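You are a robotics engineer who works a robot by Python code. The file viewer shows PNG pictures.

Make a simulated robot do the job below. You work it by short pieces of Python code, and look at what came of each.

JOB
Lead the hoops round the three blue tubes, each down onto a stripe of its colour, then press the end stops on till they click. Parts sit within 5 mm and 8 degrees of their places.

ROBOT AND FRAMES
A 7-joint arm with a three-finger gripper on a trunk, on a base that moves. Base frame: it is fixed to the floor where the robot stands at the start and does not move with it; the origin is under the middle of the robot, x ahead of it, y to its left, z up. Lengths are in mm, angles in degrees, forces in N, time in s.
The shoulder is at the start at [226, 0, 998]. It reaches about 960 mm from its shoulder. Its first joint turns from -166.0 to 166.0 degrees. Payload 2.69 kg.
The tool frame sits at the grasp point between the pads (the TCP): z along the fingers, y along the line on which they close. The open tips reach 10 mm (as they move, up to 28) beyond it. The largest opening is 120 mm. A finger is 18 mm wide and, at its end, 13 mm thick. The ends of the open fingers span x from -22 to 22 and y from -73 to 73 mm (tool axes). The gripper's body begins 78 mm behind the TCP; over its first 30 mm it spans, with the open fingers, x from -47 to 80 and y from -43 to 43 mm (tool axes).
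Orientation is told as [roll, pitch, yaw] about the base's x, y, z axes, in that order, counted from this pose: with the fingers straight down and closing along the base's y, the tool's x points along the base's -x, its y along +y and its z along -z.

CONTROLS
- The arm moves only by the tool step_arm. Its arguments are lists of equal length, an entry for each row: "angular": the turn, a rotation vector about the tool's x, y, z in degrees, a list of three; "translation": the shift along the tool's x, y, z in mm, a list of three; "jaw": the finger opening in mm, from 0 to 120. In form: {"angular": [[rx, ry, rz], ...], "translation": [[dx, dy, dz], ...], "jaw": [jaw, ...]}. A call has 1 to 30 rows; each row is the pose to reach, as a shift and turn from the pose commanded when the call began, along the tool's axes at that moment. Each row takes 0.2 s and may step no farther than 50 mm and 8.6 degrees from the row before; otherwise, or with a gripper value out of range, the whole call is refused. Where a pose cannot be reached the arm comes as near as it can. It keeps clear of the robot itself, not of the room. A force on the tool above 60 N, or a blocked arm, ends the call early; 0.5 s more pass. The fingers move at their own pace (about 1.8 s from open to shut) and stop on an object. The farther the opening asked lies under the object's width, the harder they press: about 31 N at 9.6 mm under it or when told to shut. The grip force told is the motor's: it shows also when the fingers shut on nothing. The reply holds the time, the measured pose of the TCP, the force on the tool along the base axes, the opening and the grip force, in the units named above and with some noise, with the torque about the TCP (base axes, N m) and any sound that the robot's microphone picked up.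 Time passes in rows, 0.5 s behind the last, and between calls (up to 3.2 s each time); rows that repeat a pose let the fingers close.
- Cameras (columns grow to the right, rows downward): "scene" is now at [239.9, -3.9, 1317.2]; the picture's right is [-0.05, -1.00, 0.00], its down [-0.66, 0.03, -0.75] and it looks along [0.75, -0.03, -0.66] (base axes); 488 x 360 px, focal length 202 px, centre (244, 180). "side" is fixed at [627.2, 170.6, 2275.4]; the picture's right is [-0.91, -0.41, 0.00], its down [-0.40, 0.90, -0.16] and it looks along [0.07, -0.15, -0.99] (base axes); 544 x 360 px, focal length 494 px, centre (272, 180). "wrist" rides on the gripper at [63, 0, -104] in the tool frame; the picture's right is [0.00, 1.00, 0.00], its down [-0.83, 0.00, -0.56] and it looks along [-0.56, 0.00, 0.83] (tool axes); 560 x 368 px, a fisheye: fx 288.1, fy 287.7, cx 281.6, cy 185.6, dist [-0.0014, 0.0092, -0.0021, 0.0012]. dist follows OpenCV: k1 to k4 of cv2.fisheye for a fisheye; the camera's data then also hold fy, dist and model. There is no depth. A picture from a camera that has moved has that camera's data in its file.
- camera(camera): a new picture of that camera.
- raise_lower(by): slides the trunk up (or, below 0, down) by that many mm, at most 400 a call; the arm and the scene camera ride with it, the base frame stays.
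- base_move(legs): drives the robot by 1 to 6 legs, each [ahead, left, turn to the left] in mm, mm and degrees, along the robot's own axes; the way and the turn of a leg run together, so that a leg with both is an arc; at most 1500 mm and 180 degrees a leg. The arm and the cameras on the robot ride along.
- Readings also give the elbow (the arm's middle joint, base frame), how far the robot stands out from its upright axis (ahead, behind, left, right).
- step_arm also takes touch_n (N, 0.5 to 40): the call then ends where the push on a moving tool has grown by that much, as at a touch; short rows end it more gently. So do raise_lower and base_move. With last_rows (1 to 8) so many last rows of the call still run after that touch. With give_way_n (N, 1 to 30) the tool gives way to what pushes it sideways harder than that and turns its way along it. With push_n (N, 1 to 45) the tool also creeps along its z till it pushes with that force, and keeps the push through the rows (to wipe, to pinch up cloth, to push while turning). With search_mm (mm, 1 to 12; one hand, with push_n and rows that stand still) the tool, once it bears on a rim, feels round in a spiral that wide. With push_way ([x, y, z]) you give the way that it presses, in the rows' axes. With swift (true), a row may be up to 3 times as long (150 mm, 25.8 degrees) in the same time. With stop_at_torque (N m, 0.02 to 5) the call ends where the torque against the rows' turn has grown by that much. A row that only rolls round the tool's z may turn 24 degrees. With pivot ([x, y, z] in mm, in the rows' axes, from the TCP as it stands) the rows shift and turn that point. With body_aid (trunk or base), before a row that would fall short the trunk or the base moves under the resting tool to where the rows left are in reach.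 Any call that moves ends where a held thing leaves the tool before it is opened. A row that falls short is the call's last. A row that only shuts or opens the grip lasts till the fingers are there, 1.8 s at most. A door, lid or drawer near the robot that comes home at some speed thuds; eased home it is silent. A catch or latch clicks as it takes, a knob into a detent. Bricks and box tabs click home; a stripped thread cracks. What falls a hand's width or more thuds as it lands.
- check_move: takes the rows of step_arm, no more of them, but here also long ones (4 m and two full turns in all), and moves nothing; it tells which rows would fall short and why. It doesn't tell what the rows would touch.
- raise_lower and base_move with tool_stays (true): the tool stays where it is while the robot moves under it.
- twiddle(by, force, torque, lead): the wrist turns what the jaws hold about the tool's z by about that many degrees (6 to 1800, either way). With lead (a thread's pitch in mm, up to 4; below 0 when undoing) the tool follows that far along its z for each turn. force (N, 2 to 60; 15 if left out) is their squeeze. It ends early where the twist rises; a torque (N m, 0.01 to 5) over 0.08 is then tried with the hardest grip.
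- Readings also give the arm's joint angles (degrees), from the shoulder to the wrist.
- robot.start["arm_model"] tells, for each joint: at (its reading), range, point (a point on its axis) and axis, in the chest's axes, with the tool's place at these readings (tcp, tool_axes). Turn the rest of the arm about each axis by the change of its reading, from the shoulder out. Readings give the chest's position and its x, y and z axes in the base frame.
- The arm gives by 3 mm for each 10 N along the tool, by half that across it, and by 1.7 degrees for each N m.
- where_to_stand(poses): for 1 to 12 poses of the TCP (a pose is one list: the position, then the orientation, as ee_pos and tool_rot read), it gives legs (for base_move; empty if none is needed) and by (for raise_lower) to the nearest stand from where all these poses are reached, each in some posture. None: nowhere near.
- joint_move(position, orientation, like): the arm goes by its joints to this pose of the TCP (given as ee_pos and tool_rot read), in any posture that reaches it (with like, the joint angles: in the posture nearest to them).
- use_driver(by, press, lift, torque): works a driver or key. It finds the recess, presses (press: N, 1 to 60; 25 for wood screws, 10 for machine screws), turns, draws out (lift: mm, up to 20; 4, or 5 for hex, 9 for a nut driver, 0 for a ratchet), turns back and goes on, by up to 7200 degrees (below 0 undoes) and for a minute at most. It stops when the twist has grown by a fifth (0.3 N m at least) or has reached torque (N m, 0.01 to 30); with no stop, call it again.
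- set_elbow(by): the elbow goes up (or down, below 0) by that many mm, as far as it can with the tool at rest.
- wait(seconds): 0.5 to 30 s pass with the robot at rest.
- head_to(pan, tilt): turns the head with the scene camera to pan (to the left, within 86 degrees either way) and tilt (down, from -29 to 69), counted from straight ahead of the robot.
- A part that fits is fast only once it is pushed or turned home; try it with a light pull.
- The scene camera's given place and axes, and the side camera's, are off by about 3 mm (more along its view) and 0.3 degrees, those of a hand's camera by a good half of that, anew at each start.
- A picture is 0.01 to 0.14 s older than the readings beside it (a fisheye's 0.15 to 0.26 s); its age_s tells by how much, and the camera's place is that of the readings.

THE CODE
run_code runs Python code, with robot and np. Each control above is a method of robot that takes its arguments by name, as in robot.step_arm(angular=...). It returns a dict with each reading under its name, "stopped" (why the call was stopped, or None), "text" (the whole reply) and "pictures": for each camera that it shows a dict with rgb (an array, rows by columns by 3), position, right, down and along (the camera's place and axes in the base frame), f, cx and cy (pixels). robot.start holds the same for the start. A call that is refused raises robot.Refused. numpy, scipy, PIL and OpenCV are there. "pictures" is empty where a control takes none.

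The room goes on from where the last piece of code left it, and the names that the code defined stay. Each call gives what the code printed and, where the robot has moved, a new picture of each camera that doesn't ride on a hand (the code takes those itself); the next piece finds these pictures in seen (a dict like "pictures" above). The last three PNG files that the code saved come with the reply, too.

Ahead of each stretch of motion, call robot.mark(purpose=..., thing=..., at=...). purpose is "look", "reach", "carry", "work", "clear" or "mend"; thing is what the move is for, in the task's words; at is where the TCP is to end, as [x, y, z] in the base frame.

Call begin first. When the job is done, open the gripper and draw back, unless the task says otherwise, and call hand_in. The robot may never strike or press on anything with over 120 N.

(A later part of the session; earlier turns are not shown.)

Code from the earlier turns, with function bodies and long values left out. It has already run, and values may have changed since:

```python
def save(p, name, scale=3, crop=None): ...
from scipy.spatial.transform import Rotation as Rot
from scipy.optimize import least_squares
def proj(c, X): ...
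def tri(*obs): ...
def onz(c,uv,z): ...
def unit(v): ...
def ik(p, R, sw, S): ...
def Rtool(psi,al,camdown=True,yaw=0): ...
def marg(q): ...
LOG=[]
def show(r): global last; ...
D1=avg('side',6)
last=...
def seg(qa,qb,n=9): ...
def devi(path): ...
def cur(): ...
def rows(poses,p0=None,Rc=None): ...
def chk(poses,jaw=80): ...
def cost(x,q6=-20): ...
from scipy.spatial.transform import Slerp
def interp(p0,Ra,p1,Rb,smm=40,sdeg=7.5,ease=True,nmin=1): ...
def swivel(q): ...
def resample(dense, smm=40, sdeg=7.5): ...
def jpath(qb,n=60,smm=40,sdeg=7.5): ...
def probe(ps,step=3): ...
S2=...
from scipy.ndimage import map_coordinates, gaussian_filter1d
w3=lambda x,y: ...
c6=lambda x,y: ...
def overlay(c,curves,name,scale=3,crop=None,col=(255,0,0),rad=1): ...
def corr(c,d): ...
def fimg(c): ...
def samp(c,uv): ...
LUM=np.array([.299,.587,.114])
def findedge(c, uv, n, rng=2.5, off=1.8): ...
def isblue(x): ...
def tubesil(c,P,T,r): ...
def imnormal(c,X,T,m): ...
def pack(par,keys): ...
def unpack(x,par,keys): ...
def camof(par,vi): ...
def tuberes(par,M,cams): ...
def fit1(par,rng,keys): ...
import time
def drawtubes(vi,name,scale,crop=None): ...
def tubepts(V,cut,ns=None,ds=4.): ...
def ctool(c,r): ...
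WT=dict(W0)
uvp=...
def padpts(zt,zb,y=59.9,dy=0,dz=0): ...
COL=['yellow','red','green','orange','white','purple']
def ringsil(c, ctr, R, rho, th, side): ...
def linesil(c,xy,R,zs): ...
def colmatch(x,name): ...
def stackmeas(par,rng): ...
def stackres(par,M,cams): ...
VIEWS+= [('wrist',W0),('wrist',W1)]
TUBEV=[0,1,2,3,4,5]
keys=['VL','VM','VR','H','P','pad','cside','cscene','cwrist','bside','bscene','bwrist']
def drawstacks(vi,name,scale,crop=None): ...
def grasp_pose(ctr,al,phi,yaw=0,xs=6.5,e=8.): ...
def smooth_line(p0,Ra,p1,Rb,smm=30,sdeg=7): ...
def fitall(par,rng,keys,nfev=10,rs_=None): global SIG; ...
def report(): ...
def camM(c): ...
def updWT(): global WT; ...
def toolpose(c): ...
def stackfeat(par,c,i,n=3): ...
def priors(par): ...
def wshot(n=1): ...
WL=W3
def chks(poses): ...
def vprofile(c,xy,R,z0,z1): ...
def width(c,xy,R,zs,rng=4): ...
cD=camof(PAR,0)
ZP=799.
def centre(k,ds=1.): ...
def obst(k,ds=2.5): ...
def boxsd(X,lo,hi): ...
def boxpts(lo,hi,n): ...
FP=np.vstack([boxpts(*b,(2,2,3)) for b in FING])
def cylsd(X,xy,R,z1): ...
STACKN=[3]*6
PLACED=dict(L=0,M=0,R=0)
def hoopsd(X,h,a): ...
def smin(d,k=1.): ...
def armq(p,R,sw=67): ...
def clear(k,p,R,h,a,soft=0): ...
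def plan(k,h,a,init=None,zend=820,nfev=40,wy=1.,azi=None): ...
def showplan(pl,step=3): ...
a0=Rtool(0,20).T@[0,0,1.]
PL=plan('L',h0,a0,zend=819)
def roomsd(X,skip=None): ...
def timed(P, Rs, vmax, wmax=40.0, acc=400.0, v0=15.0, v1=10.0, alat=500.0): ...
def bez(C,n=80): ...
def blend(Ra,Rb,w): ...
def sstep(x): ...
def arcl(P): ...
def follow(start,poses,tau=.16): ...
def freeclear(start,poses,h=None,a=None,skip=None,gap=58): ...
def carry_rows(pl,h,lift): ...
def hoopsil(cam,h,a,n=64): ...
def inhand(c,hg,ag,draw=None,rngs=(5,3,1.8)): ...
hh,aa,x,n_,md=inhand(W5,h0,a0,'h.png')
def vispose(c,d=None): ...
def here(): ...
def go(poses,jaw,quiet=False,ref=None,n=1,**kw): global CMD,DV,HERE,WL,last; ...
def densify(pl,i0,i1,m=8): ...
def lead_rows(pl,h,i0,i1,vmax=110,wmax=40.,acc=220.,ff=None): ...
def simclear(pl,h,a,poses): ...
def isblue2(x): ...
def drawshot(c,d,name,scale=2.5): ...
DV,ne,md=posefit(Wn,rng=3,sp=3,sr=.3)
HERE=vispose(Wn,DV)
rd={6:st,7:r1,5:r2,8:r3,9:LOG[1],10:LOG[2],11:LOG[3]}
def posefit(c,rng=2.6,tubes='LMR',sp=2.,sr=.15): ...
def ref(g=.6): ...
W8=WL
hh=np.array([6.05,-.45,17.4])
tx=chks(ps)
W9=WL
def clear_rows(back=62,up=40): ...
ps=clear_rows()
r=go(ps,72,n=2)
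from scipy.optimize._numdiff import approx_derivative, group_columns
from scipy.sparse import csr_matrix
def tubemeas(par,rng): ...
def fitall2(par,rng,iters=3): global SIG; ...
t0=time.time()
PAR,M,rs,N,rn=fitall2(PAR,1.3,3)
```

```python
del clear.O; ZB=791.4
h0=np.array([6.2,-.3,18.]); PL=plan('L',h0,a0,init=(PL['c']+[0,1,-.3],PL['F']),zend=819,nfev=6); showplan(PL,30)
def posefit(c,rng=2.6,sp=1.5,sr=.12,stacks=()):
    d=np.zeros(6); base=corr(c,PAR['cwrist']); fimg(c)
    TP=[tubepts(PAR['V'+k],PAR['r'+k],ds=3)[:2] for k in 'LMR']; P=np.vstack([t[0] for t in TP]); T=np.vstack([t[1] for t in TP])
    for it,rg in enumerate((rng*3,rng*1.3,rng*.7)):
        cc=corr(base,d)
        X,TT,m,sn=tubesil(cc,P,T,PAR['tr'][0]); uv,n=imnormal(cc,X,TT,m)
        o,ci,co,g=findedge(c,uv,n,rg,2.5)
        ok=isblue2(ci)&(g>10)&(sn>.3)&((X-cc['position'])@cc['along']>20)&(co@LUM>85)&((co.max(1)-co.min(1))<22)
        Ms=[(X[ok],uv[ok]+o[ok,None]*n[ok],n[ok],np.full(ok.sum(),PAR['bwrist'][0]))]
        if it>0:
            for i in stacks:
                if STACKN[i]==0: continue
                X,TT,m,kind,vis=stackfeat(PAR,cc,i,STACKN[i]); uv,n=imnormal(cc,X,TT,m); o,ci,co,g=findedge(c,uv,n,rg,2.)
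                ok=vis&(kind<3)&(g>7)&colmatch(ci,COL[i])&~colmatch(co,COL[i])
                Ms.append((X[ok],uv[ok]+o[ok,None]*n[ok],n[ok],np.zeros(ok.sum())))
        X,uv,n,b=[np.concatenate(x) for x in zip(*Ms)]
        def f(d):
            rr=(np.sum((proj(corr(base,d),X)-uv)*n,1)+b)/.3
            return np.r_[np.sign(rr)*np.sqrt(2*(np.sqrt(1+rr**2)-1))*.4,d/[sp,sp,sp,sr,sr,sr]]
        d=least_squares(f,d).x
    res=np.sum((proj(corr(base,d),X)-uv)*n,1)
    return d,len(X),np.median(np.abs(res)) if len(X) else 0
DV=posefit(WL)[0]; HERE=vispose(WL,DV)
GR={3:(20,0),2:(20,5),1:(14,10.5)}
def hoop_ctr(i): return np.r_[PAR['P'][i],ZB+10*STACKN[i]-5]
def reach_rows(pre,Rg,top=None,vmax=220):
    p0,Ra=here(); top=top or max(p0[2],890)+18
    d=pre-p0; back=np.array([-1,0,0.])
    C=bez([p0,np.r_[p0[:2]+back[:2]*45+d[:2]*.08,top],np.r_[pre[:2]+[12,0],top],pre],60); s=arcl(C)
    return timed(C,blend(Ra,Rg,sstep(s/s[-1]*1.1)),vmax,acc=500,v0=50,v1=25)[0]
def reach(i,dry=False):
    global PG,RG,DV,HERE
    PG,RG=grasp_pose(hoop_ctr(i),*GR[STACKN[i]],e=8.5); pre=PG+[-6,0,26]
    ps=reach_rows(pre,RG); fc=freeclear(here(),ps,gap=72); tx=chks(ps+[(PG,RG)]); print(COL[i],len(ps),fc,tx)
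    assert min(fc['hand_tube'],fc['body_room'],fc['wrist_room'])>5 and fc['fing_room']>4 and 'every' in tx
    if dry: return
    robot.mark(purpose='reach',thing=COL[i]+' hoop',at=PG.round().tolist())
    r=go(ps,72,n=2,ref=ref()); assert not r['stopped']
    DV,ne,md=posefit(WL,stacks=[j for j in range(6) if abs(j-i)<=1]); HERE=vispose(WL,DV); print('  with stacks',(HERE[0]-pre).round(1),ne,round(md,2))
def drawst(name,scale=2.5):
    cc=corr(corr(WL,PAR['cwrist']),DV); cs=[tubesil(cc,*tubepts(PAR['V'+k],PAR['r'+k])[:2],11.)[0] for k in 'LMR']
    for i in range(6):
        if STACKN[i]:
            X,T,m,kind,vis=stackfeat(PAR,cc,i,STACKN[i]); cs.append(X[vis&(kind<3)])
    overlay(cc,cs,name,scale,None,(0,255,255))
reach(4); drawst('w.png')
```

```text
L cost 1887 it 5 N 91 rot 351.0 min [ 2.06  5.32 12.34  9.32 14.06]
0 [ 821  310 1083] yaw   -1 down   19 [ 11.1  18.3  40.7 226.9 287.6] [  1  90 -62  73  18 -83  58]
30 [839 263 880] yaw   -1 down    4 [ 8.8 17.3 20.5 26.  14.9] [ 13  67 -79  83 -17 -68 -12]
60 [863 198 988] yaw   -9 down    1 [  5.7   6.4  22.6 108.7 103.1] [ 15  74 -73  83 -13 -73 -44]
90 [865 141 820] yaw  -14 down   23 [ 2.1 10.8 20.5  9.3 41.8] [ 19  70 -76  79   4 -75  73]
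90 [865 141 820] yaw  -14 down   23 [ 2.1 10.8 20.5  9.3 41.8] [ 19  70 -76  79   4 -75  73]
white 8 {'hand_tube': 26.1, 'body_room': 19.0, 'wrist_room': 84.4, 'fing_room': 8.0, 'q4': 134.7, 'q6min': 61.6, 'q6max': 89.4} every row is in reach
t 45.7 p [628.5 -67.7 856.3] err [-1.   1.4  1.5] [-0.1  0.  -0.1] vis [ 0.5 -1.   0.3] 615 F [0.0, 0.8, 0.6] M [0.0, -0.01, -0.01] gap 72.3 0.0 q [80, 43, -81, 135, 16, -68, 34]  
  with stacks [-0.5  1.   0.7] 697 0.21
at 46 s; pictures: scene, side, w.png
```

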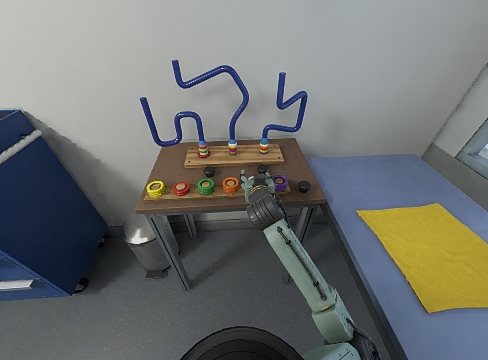

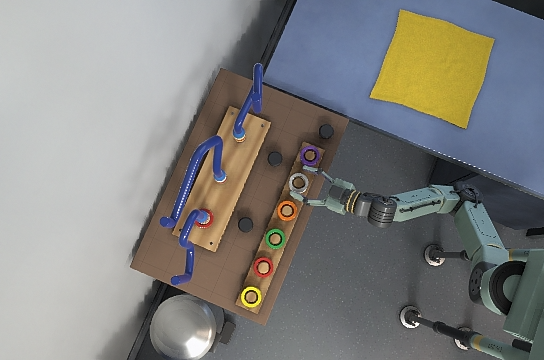

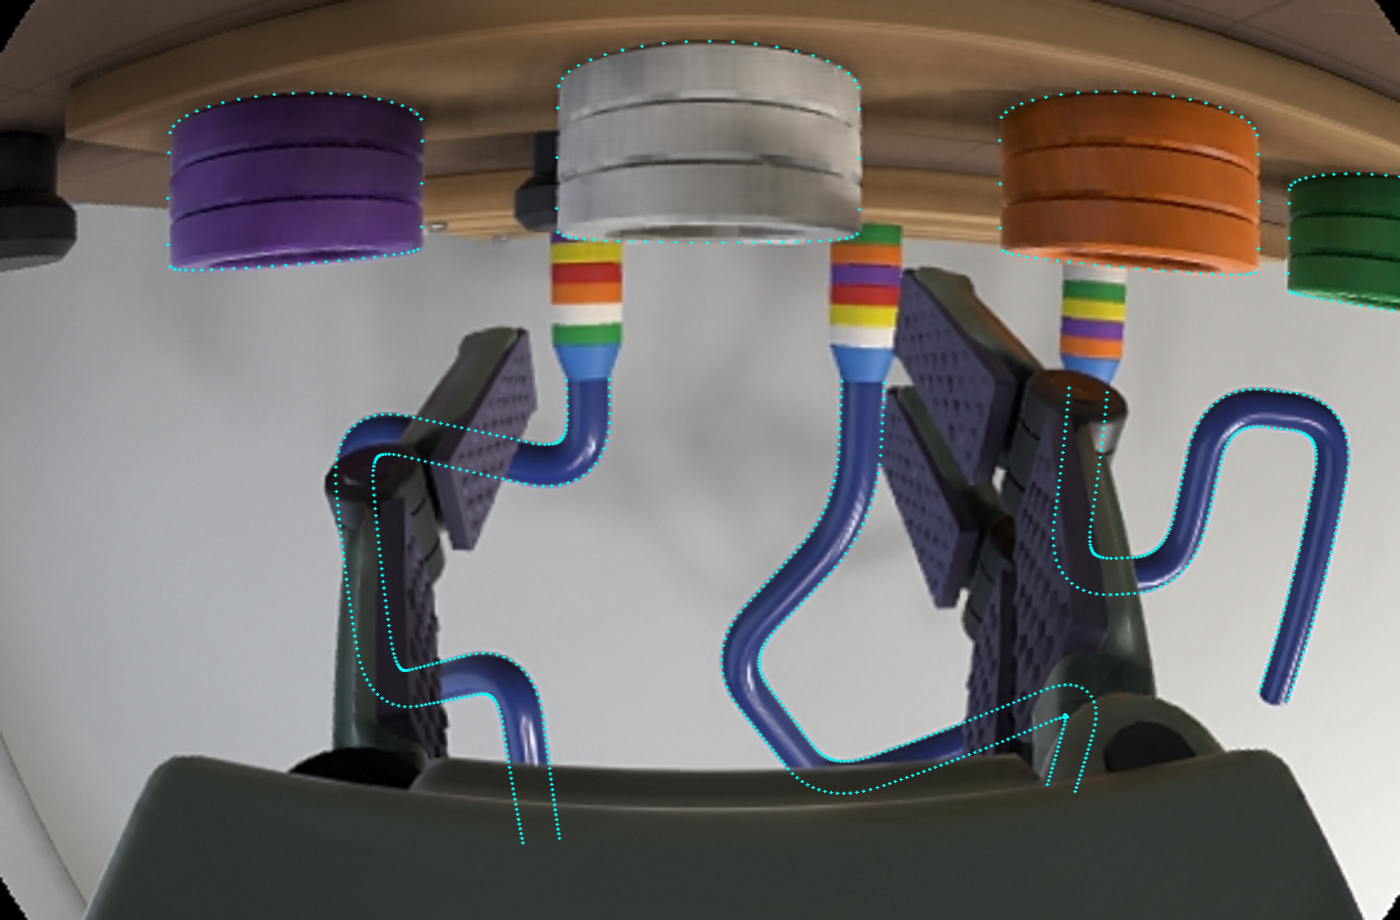

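```python
for a_,b_ in (((357,210),(402,10)),((428,312),(467,128)),((436,203),(371,97))):
    print(tri((camof(PAR,4),a_),(cD,b_)))
print([onz(cD,u,600).round() for u in ((350,119),(440,152),(540,190))], last['elbow'], swivel(last['joint angles']))
def grip(i):
    global HG,AG
    p0,Ra=here(); C=bez([p0,np.r_[PG[:2],p0[2]-10],PG],20); ps=timed(C,blend(Ra,RG,np.linspace(0,1,20)),60,v0=20,v1=8,acc=200)[0]
    robot.mark(purpose='reach',thing=COL[i]+' hoop',at=PG.round().tolist())
    r=go(ps+[(PG,RG)],[72]*len(ps)+[47],ref=ref(1.))
    ctr=hoop_ctr(i); p,R=here(); HG=R.T@(ctr-p); AG=R.T@[0,0,1.]; print('  expected in hand',HG.round(1))
    assert not r['stopped'] and 54<r['finger_gap']<61 and np.linalg.norm(r['contact_force'])<12
def carry_rows(pl,h,lift):
    p0,Ra=here(); c0=p0+Ra@h; c1=pl['c'][0]; Rb=pl['R'][0]; up=np.array([0,0,1.])
    cm=c0+up*lift; H=c1[2]-cm[2]; back=unit(np.r_[(c0-c1)[:2],0]*[1,.4,0])
    C=np.vstack([np.linspace(c0,cm,10)[:-1],bez([cm,cm+up*H*.5,c1+back*130+up*15,c1+back*30+up*32,c1])])
    s=arcl(C); Rs=blend(Ra,Rb,sstep((s-lift)/(s[-1]-lift-10)))
    return timed(C-Rs@h,Rs,np.where(s<lift*.75,60,220),acc=420)[0]
def carry(i,pl):
    global HH,AA
    h=np.array([HG[0],-.3,HG[2]]); ps=carry_rows(pl,h,20+10*(3-STACKN[i])); fc=freeclear(here(),ps,h,AG,i); tx=chks(ps); print(len(ps),fc,tx)
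    assert min(fc['hand_tube'],fc['body_room'],fc['wrist_room'])>5 and fc['hoop_tube']>-1.5 and 'every' in tx
    robot.mark(purpose='carry',thing=COL[i]+' hoop',at=ps[-1][0].round().tolist())
    r=go(ps,47,n=2,ref=ref()); STACKN[i]-=1; assert not r['stopped']
    HH,AA,x,n_,md=inhand(WL,h,AG,'h.png'); print('  in hand',HH.round(1),x.round(1),n_,round(md,2),'axis off plan',np.degrees(np.arccos(np.clip(AA@pl['a'],-1,1))).round(1))
    return x,md
grip(4); carry(4,PL)
```

```text
(array([ 634.5, -687.1,  643. ]), array([ 40.7,  -0.5, -31.7,  23.9]))
(array([ 234.5, -458.1,  747.1]), array([ 0.9,  0. , -1.3,  0.8]))
(array([ 493. , -503.5,  850.2]), array([-34.3,   0.3,  32.9, -24.1]))
[array([ 579., -387.,  600.]), array([ 249., -404.,  600.]), array([-111., -419.,  600.])] [160.8, -240.7, 737.0] 43.108556411562425
t 47.6 p [633.4 -68.9 828.3] err [-2.1  0.2 -0.6] [-0.1  0.1 -0.2] vis [0.1 0.  0.7] 567 F [0.3, 0.6, 0.2] M [0.01, -0.01, -0.03] gap 57.7 28.2 q [83, 41, -85, 133, 13, -64, 33]  
  expected in hand [ 5.2 -0.1 20.3]
15 {'hand_tube': 7.6, 'body_room': 35.3, 'wrist_room': 116.0, 'fing_room': 6.8, 'hoop_tube': 4.2, 'q4': 134.7, 'q6min': 59.3, 'q6max': 93.3} every row is in reach
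t 51.1 p [ 802.1  310.4 1095.6] err [-1.4 -0.7  0.7] [ 0.   0.1 -0.1] vis [ 0.2 -0.3 -1.4] 257 F [0.0, -0.3, -0.8] M [-0.02, -0.06, -0.04] gap 57.7 28.1 q [1, 89, -59, 74, 16, -84, 56]  
  in hand [ 3.8 -0.3 21. ] [-1.4 -0.   0.8 -0.1  0.2] 72 0.22 axis off plan 0.4
at 51 s; pictures: scene, side, h.png
```

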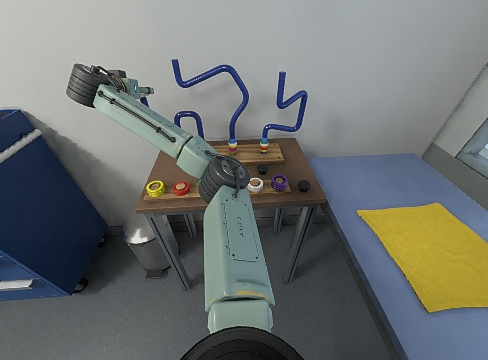

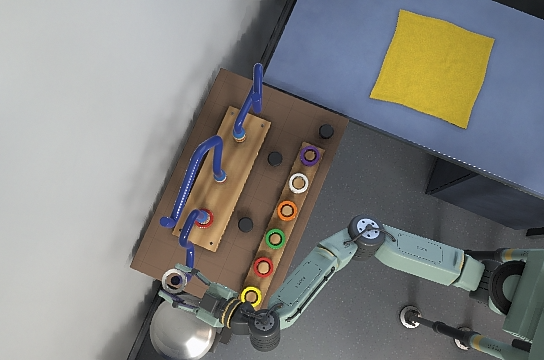

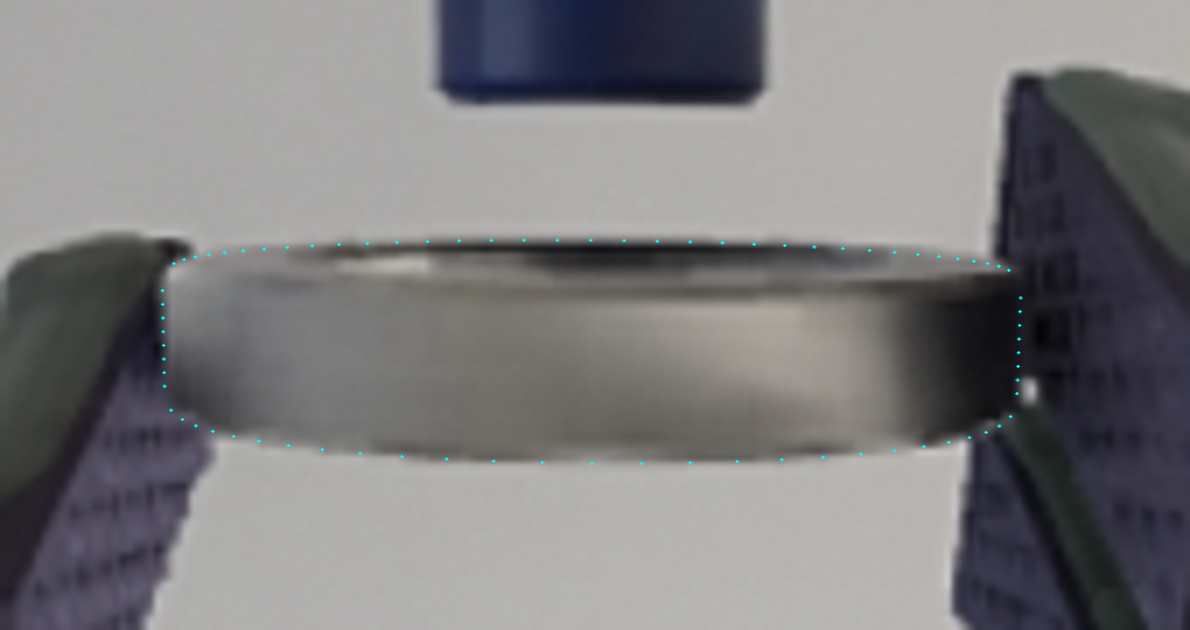

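```python
def timed(P,Rs,vmax,wmax=40.,acc=400.,v0=15.,v1=4.,alat=500.,kend=5.):
    P=np.asarray(P); Rr=Rot.from_matrix(Rs); s=arcl(P)
    # refine so that the end can be eased
    u=np.arange(len(P),dtype=float); uu=np.linspace(0,u[-1],max(len(P),int(s[-1]*2))); vmax=np.interp(uu,u,np.broadcast_to(vmax,(len(P),)))
    P=np.stack([np.interp(uu,u,P[:,j]) for j in range(3)],1); Rr=Slerp(u,Rr)(uu)
    dP=np.diff(P,axis=0); dp=np.maximum(np.linalg.norm(dP,axis=1),1e-4); s=np.cumsum(dp)
    da=np.degrees((Rr[1:]*Rr[:-1].inv()).magnitude())
    v=np.minimum(vmax[1:],wmax*dp/np.maximum(da,1e-6))
    un=gaussian_filter1d(dP/dp[:,None],4,axis=0,mode='nearest'); kap=np.r_[0,np.linalg.norm(np.diff(un,axis=0),axis=1)/dp[1:]]
    v=np.minimum(v,np.sqrt(alat/np.maximum(kap,1e-6))); v=np.minimum(v,v1+kend*(s[-1]-s+dp/2))
    v[0]=min(v[0],v0+np.sqrt(acc*dp[0]))
    for i in range(1,len(v)): v[i]=min(v[i],np.sqrt(v[i-1]**2+2*acc*dp[i]))
    for i in range(len(v)-2,-1,-1): v[i]=min(v[i],np.sqrt(v[i+1]**2+2*acc*dp[i]))
    t=np.r_[0,np.cumsum(dp/v)]; n=max(1,int(np.ceil(t[-1]/.2))); tt=np.linspace(0,t[-1],n+1)[1:]; tt[-1]=t[-1]
    sl=Slerp(t,Rr)
    return [(np.array([np.interp(x,t,P[:,j]) for j in range(3)]),sl(x).as_matrix()) for x in tt], np.interp(tt,t,uu)
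def lead_rows(pl,h,i0,i1,vmax=120,wmax=41.,acc=240.):
    C,Rs,u=densify(pl,i0,i1); P=C-Rs@h
    vm=np.where((u>len(pl['c'])-9)&(C[:,2]<885),55,vmax)
    return timed(P,Rs,vm,wmax,acc,v0=25,v1=5,alat=100,kend=6)
def lead(pl,name,splits,minc=3.,dry=False,**kw):
    global HH,AA
    pend=pl['c'][-1]-pl['R'][-1]@HH
    for i0,i1 in zip(splits[:-1],splits[1:]):
        ps,u=lead_rows(pl,HH,i0,i1)
        C,Rs,_=densify(pl,i0,i0+1); st_=(C[0]-Rs[0]@HH,Rs[0]) if dry else here()
        cl=clear(pl['k'],*follow(st_,ps),HH,AA).min(0).round(1); tx=chks(ps) if not dry and len(ps)<=30 else ''
        print('lead',i0,i1,len(ps),cl,tx)
        if dry: continue
        assert len(ps)<=30 and cl.min()>minc and 'every' in tx
        robot.mark(purpose='carry',thing=name+' hoop',at=ps[-1][0].round().tolist())
        r=go(ps,47,n=2,ref=ref(.7),**kw)
        h2,a2,x,n_,md=inhand(WL,HH,AA,rngs=(3,1.8)); print('   slip',x.round(1),n_,round(md,2))
        assert not r['stopped'] and np.linalg.norm(r['contact_force'])<6 and np.abs(x[:3]).max()<2.2 and np.abs(x[3:]).max()<4
def lower(pl,name,i0,**kw):
    k=pl['k']; R=pl['R'][-1]; low=-(R@(FP-HH).T)[2].min(); z=ZP+10*PLACED[k]+max(low,5)+2.2
    zs=pl['c'][:,2]; n=len(zs); i1=np.interp(-z,-zs[n-9:],np.arange(n-9,n))
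    C,Rs,u=densify(pl,i0,max(i1,i0+.3)); C[:,:2]+=(PAR['V'+k][-1,:2]-C[:,:2])*sstep((C[0,2]-C[:,2])/12)[:,None]
    if z<zs[-1]: C[:,2]=np.interp(C[:,2],[zs[-1],C[0,2]],[z,C[0,2]])
    ps=timed(C-Rs@HH,Rs,55,acc=240,v0=25,v1=8,kend=6)[0]; cl=clear(k,*follow(here(),ps),HH,AA).min(0).round(1); tx=chks(ps); print('lower to',round(z,1),len(ps),cl,tx)
    assert cl[1:].min()>3 and 'every' in tx
    robot.mark(purpose='carry',thing=name+' hoop',at=ps[-1][0].round().tolist())
    r=go(ps,47,n=1,ref=ref(.85),**kw); c=HERE[0]+HERE[1]@HH; print('   hoop at',(c-np.r_[PAR['V'+k][-1,:2],z]).round(1))
    assert not r['stopped'] and np.linalg.norm(r['contact_force'])<25
def clear_rows(back=62,up=40):
    p0,Ra=here(); z=Ra[:,2]; zh=unit([z[0],z[1],0]); p1=p0-zh*back+[0,0,min(up,max(12,885-p0[2]))]
    C=bez([p0,p0-z*back*.5,p1],30); return [(p0,Ra)]+timed(C,np.tile(Ra,(30,1,1)),160,acc=500,v0=30,v1=20,kend=8)[0]
def letgo(k,name):
    ps=clear_rows(); fc=freeclear(here(),ps,gap=72); tx=chks(ps); assert min(fc['hand_tube'],fc['body_room'],fc['wrist_room'])>3 and 'every' in tx,(fc,tx)
    robot.mark(purpose='clear',thing=name+' hoop',at=ps[-1][0].round().tolist())
    r=go(ps,72,n=2); PLACED[k]+=1; assert not r['stopped']; save(WL,'w.png',2)
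lead(PL,'white',(0,44,84),dry=True)
```

```text
lead 0 44 28 [ 6.7  9.1 16.2 11.3 16.7] 
lead 44 84 26 [ 4.8  3.8 16.2 28.1 17.1]
at 51 s; pictures: none, as the robot has not moved
```

```python
def adapt(pl,nfev=5):
    if np.linalg.norm(HH-pl['h'])>1.3 or AA@pl['a']<np.cos(np.radians(2)):
        return plan(pl['k'],HH,AA,init=(pl['c'],pl['F']),zend=pl['c'][-1,2]-.5,nfev=nfev)
    return pl
pl=adapt(PL); lead(pl,'white',(0,44,84)); lower(pl,'white',84); letgo('L','white')
```

```text
lead 0 44 29 [ 6.8  7.4 15.1 10.2 13.9] every row is in reach
t 57.1 p [835.2 228.7 905.2] err [ 0.8 -0.5  1.5] [ 0.8  0.1 -0.1] vis [-0.3 -2.5 -0.1] 222 F [-0.3, 0.2, -0.1] M [0.0, 0.01, 0.01] gap 57.7 28.3 q [10, 103, -123, 84, 6, -73, -44]  
   slip [ 0.7  0.4 -1.5 -0.2 -0.1] 58 0.25
lead 44 84 27 [ 4.9  5.5 16.9 27.7 15.7] every row is in reach
t 63.0 p [847.1 145.9 900.5] err [ 0.3  0.2 -1.4] [-0.3 -0.   0.1] vis [-0.3 -1.3  1.5] 264 F [0.5, 0.6, -0.5] M [-0.02, 0.0, 0.02] gap 57.7 27.9 q [18, 66, -64, 85, -1, -76, 55]  
   slip [ 0.2  0.  -0.2  0.2 -0.4] 58 0.21
lower to 831.1 7 [ 2.1  9.9 22.2 10.1 50.4] every row is in reach
t 64.9 p [847.2 146.2 842.8] err [-0.5  0.1  0.1] [-0.2  0.1  0.1] vis [ 0.6 -1.   0.9] 218 F [0.4, 1.0, 0.1] M [-0.02, -0.02, 0.02] gap 57.7 28.4 q [16, 62, -64, 81, -4, -76, 62]  
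   hoop at [-0.5  0.1  0.1]
t 66.8 p [787.1 162.  883.4] err [0.2 1.4 0.6] [ 0.  -0.1  0.1] vis [ 2.8 -0.4 -0.4] 574 F [0.4, 0.7, -0.2] M [0.02, -0.02, -0.02] gap 71.8 0.0 q [18, 61, -64, 95, -3, -88, 60]
at 67 s; pictures: scene, side, w.png
```

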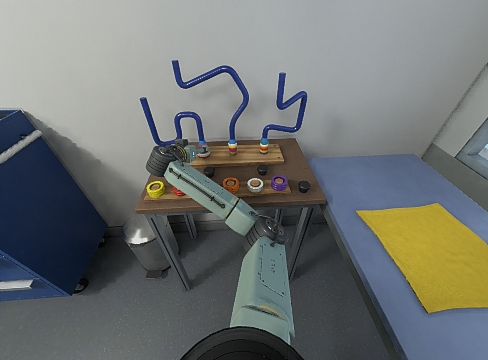

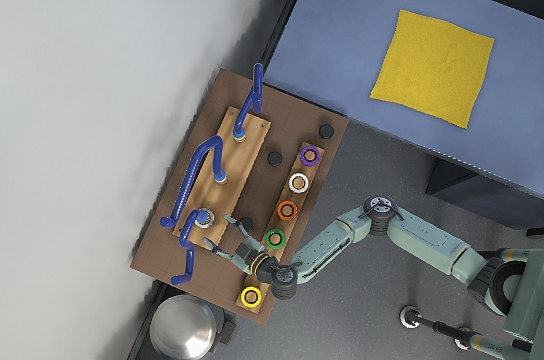

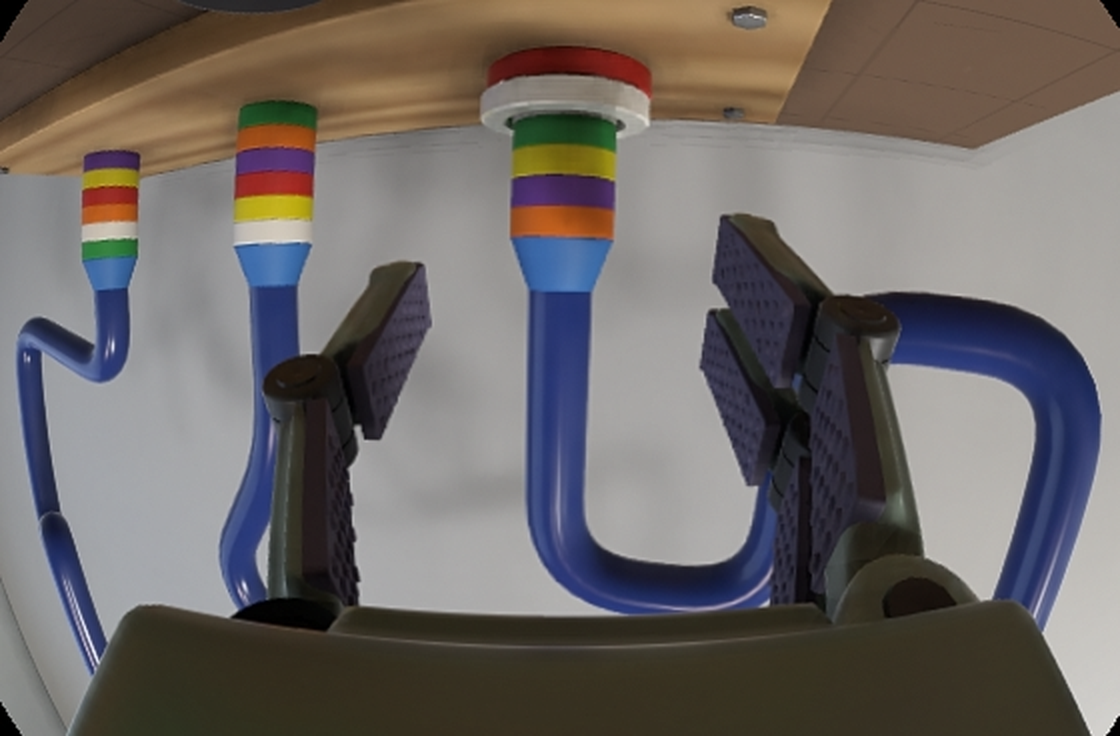

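```python
cS=camof(PAR,4); cD=camof(PAR,0)
for a_,b_ in (((357,210),(371,97)),((428,312),(467,128)),((436,203),(402,10))):
    print(tri((cS,a_),(cD,b_)))
print([onz(cD,u,747).round() for u in ((350,119),(440,152),(540,190))],[onz(cS,u,747).round() for u in ((310,158),(335,215),(400,330),(412,355))])
save(D1,'d.png',4,(330,100,544,300)); save(S2,'s.png',5,(280,140,488,360))
for l in LOG: print(l['ee_pos'],l['elbow'],round(swivel(l['joint angles'])))
```

```text
(array([ 552.2, -429.4,  752.9]), array([ 0.2, -0. , -0.1,  0.1]))
(array([ 235.3, -460.3,  744. ]), array([ 0.8,  0. , -1.1,  0.7]))
(array([ 575.1, -748.2,  746.5]), array([ 1.2,  0. , -1.2,  0.7]))
[array([ 585., -337.,  747.]), array([ 284., -354.,  747.]), array([ -45., -369.,  747.])] [array([ 886., -358.,  747.]), array([ 538., -345.,  747.]), array([ 203., -366.,  747.]), array([ 159., -364.,  747.])]
[590.4, 201.5, 839.9] [367.1, -150.3, 838.3] 67
[630.7, 200.9, 829.9] [367.3, -148.2, 841.3] 68
[808.1, 312.9, 1096.9] [441.7, 22.2, 1022.0] 68
[823.7, 267.3, 878.2] [439.2, -35.8, 1010.4] 108
[838.4, 228.9, 932.6] [432.4, -25.4, 1071.8] 124
[851.7, 147.0, 902.5] [407.8, -79.1, 876.7] 58
[852.5, 146.5, 831.5] [402.5, -59.3, 845.8] 55
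[791.9, 158.7, 873.4] [400.9, -75.0, 844.5] 54
[627.3, -68.8, 857.1] [160.8, -240.7, 737.0] 43
[633.3, -70.1, 828.2] [144.5, -230.2, 726.4] 42
[803.3, 310.3, 1096.9] [442.1, 25.4, 1006.9] 64
[836.0, 229.7, 904.1] [436.0, -29.0, 1065.9] 124
[847.8, 145.8, 901.8] [405.3, -74.6, 863.4] 55
[847.0, 146.2, 844.1] [400.5, -60.4, 841.9] 53
[787.3, 160.4, 884.5] [395.7, -70.4, 841.8] 52
at 67 s; pictures: d.png, s.png
```

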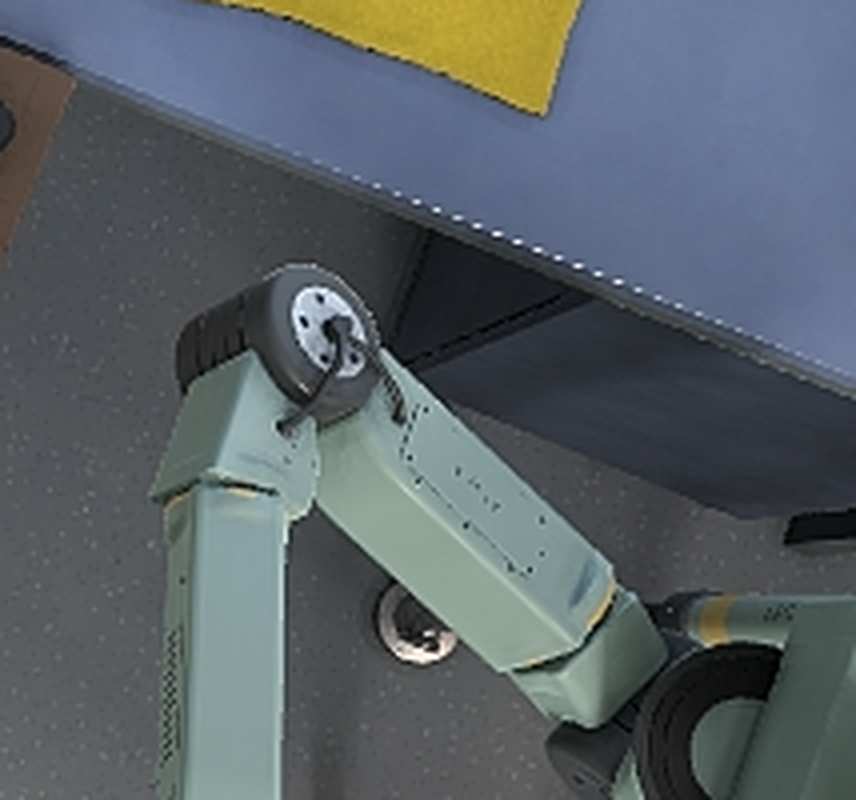

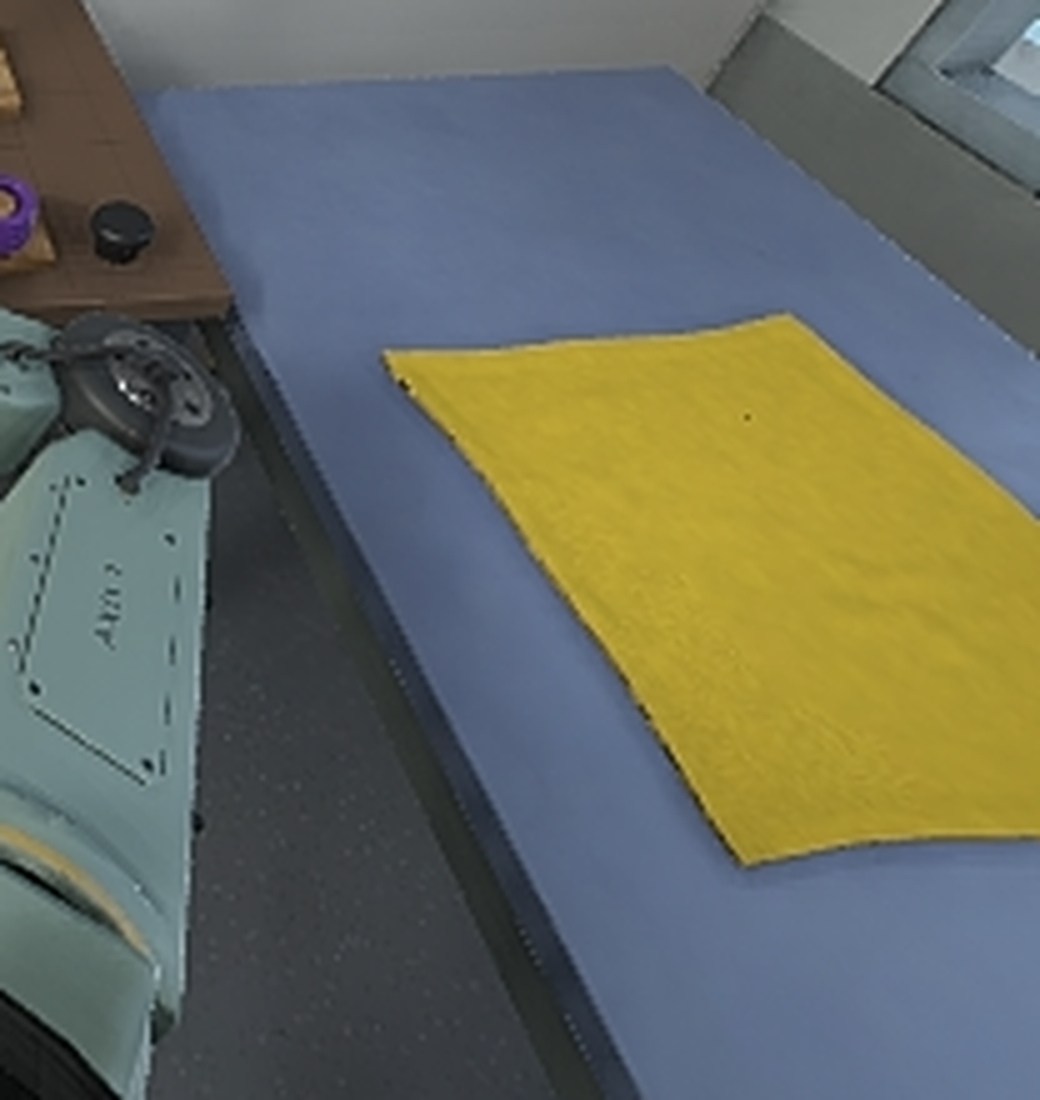

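```python
ORDER=dict(L=['red','white','green','yellow','purple','orange'],M=['green','orange','purple','red','yellow','white'],R=['purple','yellow','red','orange','white','green'])
def reach(i,dry=False,xs=7.):
    global PG,RG,DV,HERE
    PG,RG=grasp_pose(hoop_ctr(i),*GR[STACKN[i]],xs=xs,e=8.5); pre=PG+[-6,0,26]
    for top in (None,920,940):
        ps=reach_rows(pre,RG,top); fc=freeclear(here(),ps,gap=72)
        if min(fc['body_room'],fc['wrist_room'])>12 and fc['fing_room']>4: break
    tx=chks(ps+[(PG,RG)]); print(COL[i],len(ps),fc,tx)
    assert min(fc['hand_tube'],fc['body_room'],fc['wrist_room'])>5 and fc['fing_room']>4 and 'every' in tx
    if dry: return
    robot.mark(purpose='reach',thing=COL[i]+' hoop',at=PG.round().tolist())
    r=go(ps,72,n=2,ref=ref()); assert not r['stopped']
    DV,ne,md=posefit(WL,stacks=[j for j in range(6) if abs(j-i)<=1]); HERE=vispose(WL,DV); print('  with stacks',(HERE[0]-pre).round(1),ne,round(md,2))
    drawst('pre.png',2)
def reach_rows(pre,Rg,top=None,vmax=220):
    p0,Ra=here(); top=top or max(p0[2],890)+18
    d=pre-p0; back=np.array([-1,0,0.])
    C=bez([p0,np.r_[p0[:2]+back[:2]*45+d[:2]*.08,top],np.r_[pre[:2]+[12,0],top],pre],60); s=arcl(C)
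    return timed(C,blend(Ra,Rg,sstep(s/s[-1]*1.1)),vmax,acc=500,v0=50,v1=5,kend=6)[0]
def cycle(k,P0,splits):
    global pl
    name=ORDER[k][PLACED[k]]; i=COL.index(name)
    reach(i); grip(i); x,md=carry(i,P0)
    assert np.abs(x[:3]).max()<3 and md<.5 and 3<HH[0]<14, 'check grip'
    pl=adapt(P0); lead(pl,name,splits); lower(pl,name,splits[-1]); letgo(k,name)
cycle('L',PL,(0,44,84))
```

```text
green 8 {'hand_tube': 24.6, 'body_room': 29.1, 'wrist_room': 95.2, 'fing_room': 7.8, 'q4': 133.6, 'q6min': 87.2, 'q6max': 91.3} every row is in reach
t 68.6 p [624.6 111.  855.4] err [-0.2  0.   0.1] [-0.  -0.1 -0.2] vis [ 0.8 -0.3  0.9] 764 F [0.1, 0.0, 0.5] M [0.0, -0.02, 0.03] gap 71.8 0.0 q [48, 44, -81, 134, -6, -87, 51]  
  with stacks [-0.4 -0.2  0.1] 850 0.19
t 70.6 p [630.7 110.1 828.6] err [-0.  -0.9 -0.7] [-0.  -0.   0.3] vis [-0.1 -1.   1.2] 579 F [0.2, -0.2, 0.5] M [0.03, 0.03, 0.01] gap 57.4 27.5 q [51, 42, -85, 132, -8, -82, 51]  
  expected in hand [ 6.3  0.8 18.3]
15 {'hand_tube': 13.0, 'body_room': 37.8, 'wrist_room': 117.9, 'fing_room': 7.3, 'hoop_tube': 5.1, 'q4': 132.8, 'q6min': 82.8, 'q6max': 98.1} every row is in reach
t 74.1 p [ 807.5  311.3 1094.6] err [ 1.7  0.2 -0.7] [ 0.   0.1 -0.2] vis [-0.2  0.2  0.3] 251 F [0.8, 0.0, -1.1] M [-0.02, -0.01, 0.0] gap 57.4 27.4 q [-2, 85, -53, 72, 10, -84, 52]  
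  in hand [ 5.4 -0.3 19. ] [-1.  -0.   0.7 -0.2  0.1] 73 0.16 axis off plan 0.2
lead 0 44 28 [ 6.7  7.1 13.7  9.7 14.2] every row is in reach
t 80.2 p [836.4 229.3 905.3] err [-0.1 -0.2  2.7] [ 0.2  0.  -0.1] vis [ 0.7 -1.5  0.7] 215 F [0.4, -0.2, -0.2] M [0.0, -0.05, 0.02] gap 57.4 27.8 q [10, 103, -122, 83, 7, -72, -46]  
   slip [-0.   0.   0.   0.   0.1] 68 0.32
lead 44 84 26 [ 4.8  5.5 16.3 29.2 16.8] every row is in reach
t 85.6 p [849.  145.9 901.9] err [-0.2  0.4 -0.7] [-0.4 -0.1  0.3] vis [-1.  -0.2  0.5] 264 F [0.1, -0.5, 0.0] M [-0.04, -0.01, -0.01] gap 57.4 27.8 q [19, 68, -68, 84, 1, -76, 58]  
   slip [ 0.1  0.  -0.2  0.1 -0.1] 63 0.22
lower to 840.3 6 [ 2.1 10.  21.5 10.1 56.5] every row is in reach
t 87.2 p [848.9 145.9 851.6] err [-1.   0.3 -0.7] [ 0.2  0.1 -0.2] vis [ 0.5 -0.   1.2] 234 F [-0.5, -0.5, -0.6] M [0.0, 0.03, 0.04] gap 57.4 27.2 q [18, 64, -67, 81, -2, -76, 64]  
   hoop at [-1.   0.3 -0.8]
t 89.1 p [789.9 160.2 885.1] err [1.3 0.  0.1] [ 0.  -0.1  0. ] vis [ 0.7 -1.2 -0.3] 576 F [0.9, 0.6, -0.1] M [-0.01, 0.0, -0.03] gap 72.1 0.0 q [20, 64, -67, 94, -2, -87, 63]
at 89 s; pictures: scene, side, pre.png, h.png, w.png
```

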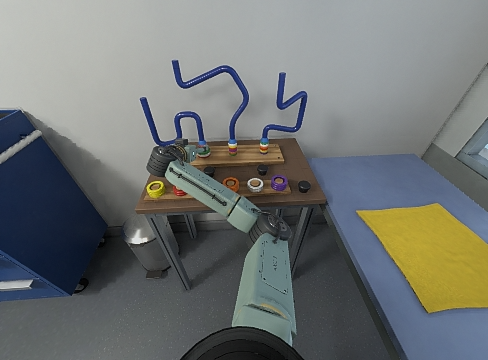

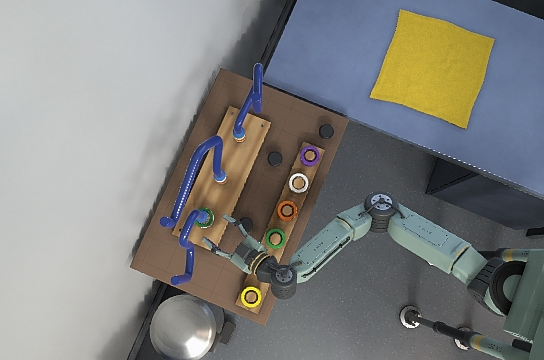

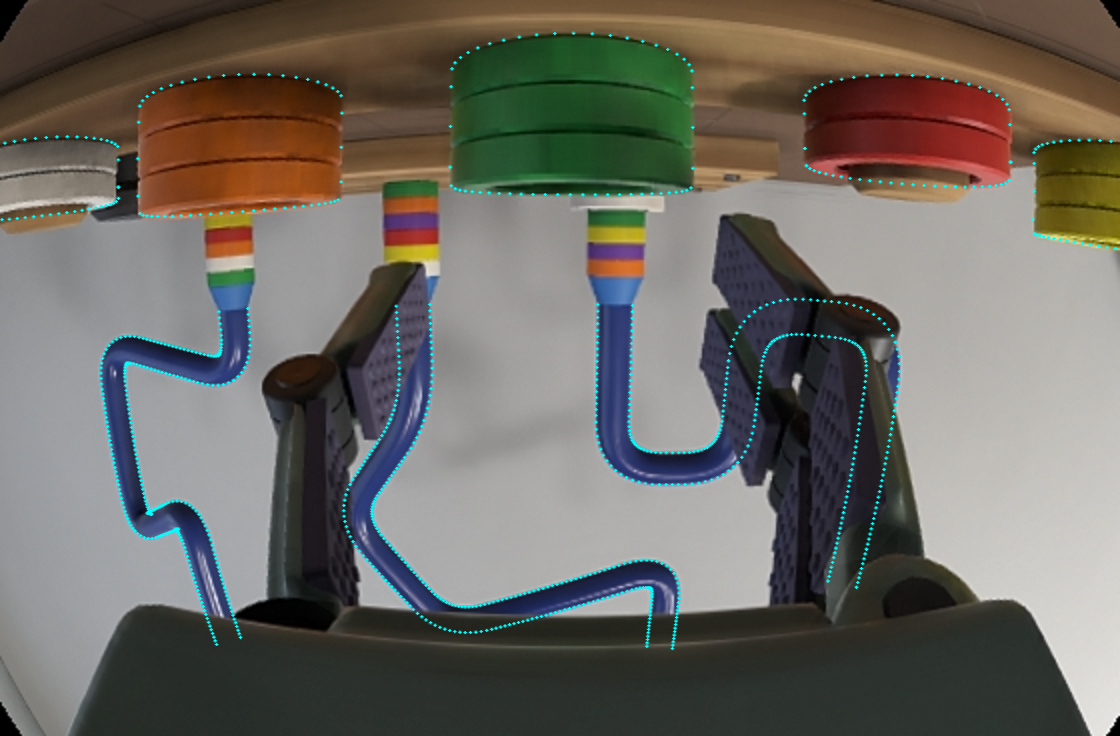

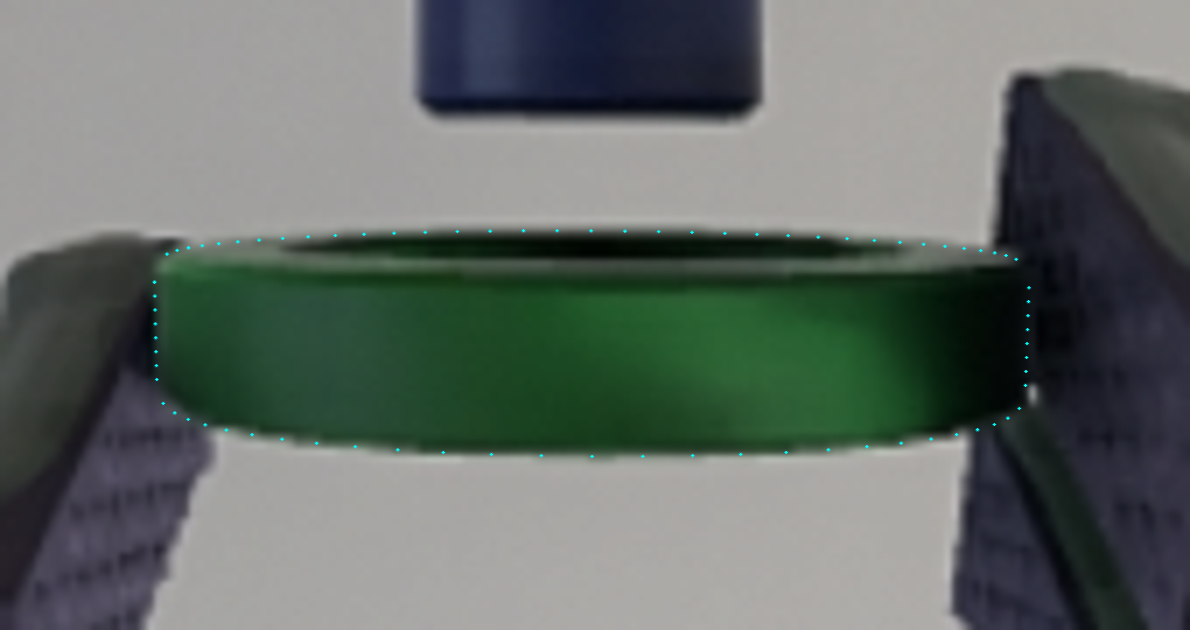

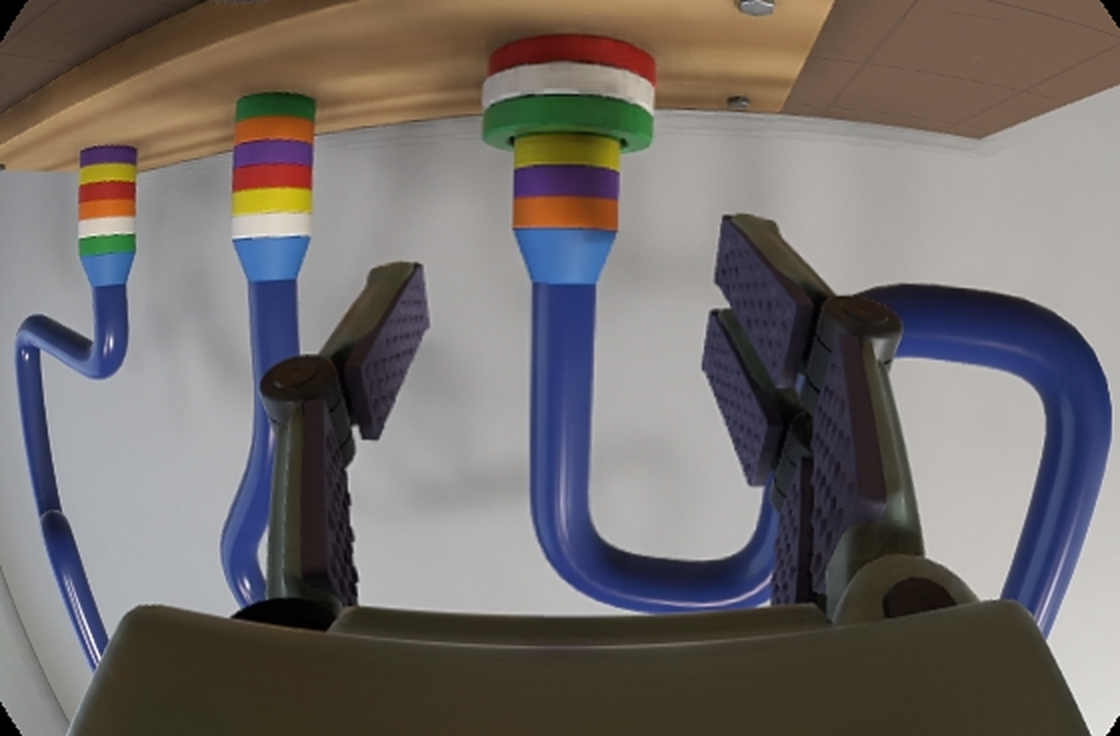

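```python
reach.__defaults__=(False,8.)
cycle('L',PL,(0,44,84))
```

```text
yellow 9 {'hand_tube': 24.0, 'body_room': 30.6, 'wrist_room': 94.1, 'fing_room': 8.3, 'q4': 116.8, 'q6min': 86.9, 'q6max': 100.9} every row is in reach
t 91.5 p [620.1 290.8 856.5] err [-0.8 -0.6  0.2] [-0.1 -0.2 -0.4] vis [ 1.9 -0.9 -1. ] 855 F [0.3, -0.1, -1.0] M [0.02, -0.04, 0.0] gap 72.1 0.1 q [15, 56, -78, 117, -10, -100, 68]  
  with stacks [-0.9 -0.6  0.3] 908 0.2
t 93.6 p [627.7 292.2 831.2] err [0.8 0.8 0.9] [0.4 0.3 0.1] vis [ 0.5 -0.2 -0.2] 727 F [0.2, 0.3, 1.5] M [-0.01, -0.01, -0.02] gap 58.0 27.3 q [16, 55, -80, 115, -11, -97, 70]  
  expected in hand [ 9.1 -0.9 18.1]
14 {'hand_tube': 18.1, 'body_room': 41.3, 'wrist_room': 122.2, 'fing_room': 10.0, 'hoop_tube': 5.1, 'q4': 116.0, 'q6min': 82.6, 'q6max': 103.5} every row is in reach
t 96.7 p [ 807.   312.6 1098.6] err [0.1 1.6 0.9] [ 0.1 -0.   0.2] vis [1.  0.  0.8] 248 F [-0.8, 0.2, 0.2] M [0.01, 0.03, -0.04] gap 58.0 27.7 q [-3, 85, -52, 72, 9, -84, 51]  
  in hand [ 8.8 -0.1 17.4] [-0.2  0.2 -0.7 -0.2 -0.2] 72 0.17 axis off plan 0.7
lead 0 44 28 [ 6.8  6.9 11.6 15.2 16.9] every row is in reach
t 102.7 p [839.9 229.6 899.4] err [ 1.1 -0.9 -0.9] [ 0.1 -0.2  0.2] vis [ 0.2 -0.5 -1. ] 190 F [-0.7, -0.7, 0.5] M [-0.03, 0.01, -0.04] gap 58.0 27.2 q [10, 102, -122, 82, 4, -72, -44]  
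   slip [-0.7 -0.1  0.5 -2.2  1.1] 57 0.31
lead 44 84 26 [ 4.3  5.6 10.7 22.8 15.3] every row is in reach
t 108.3 p [851.6 145.9 904.8] err [-0.4  0.9 -1. ] [-0.2  0.1 -0. ] vis [ 1.3 -0.6  0.6] 259 F [0.4, -0.3, 0.0] M [0.0, -0.04, 0.0] gap 58.0 26.5 q [19, 68, -66, 83, 1, -76, 57]  
   slip [-0.3 -0.1  0.3  0.  -0.2] 66 0.17
lower to 847.0 5 [ 2.1 10.6 21.2 10.9 64.1] every row is in reach
t 109.6 p [853.  144.7 863. ] err [0.5 0.1 1.5] [-0.3  0.1  0.2] vis [ 0.6 -0.4  0.9] 230 F [0.2, 0.1, -0.4] M [0.0, -0.03, 0.0] gap 58.0 27.4 q [18, 65, -66, 81, -2, -75, 63]  
   hoop at [0.5 0.  1.4]
t 111.4 p [794.6 157.4 883. ] err [ 2.1 -1.  -2. ] [ 0.5 -0.2  0.1] vis [ 0.8 -1.3  2.2] 545 F [-0.6, -0.2, 0.1] M [0.0, -0.01, 0.03] gap 72.6 0.1 q [20, 63, -67, 95, -2, -86, 63]
at 111 s; pictures: scene, side, pre.png, h.png, w.png
```

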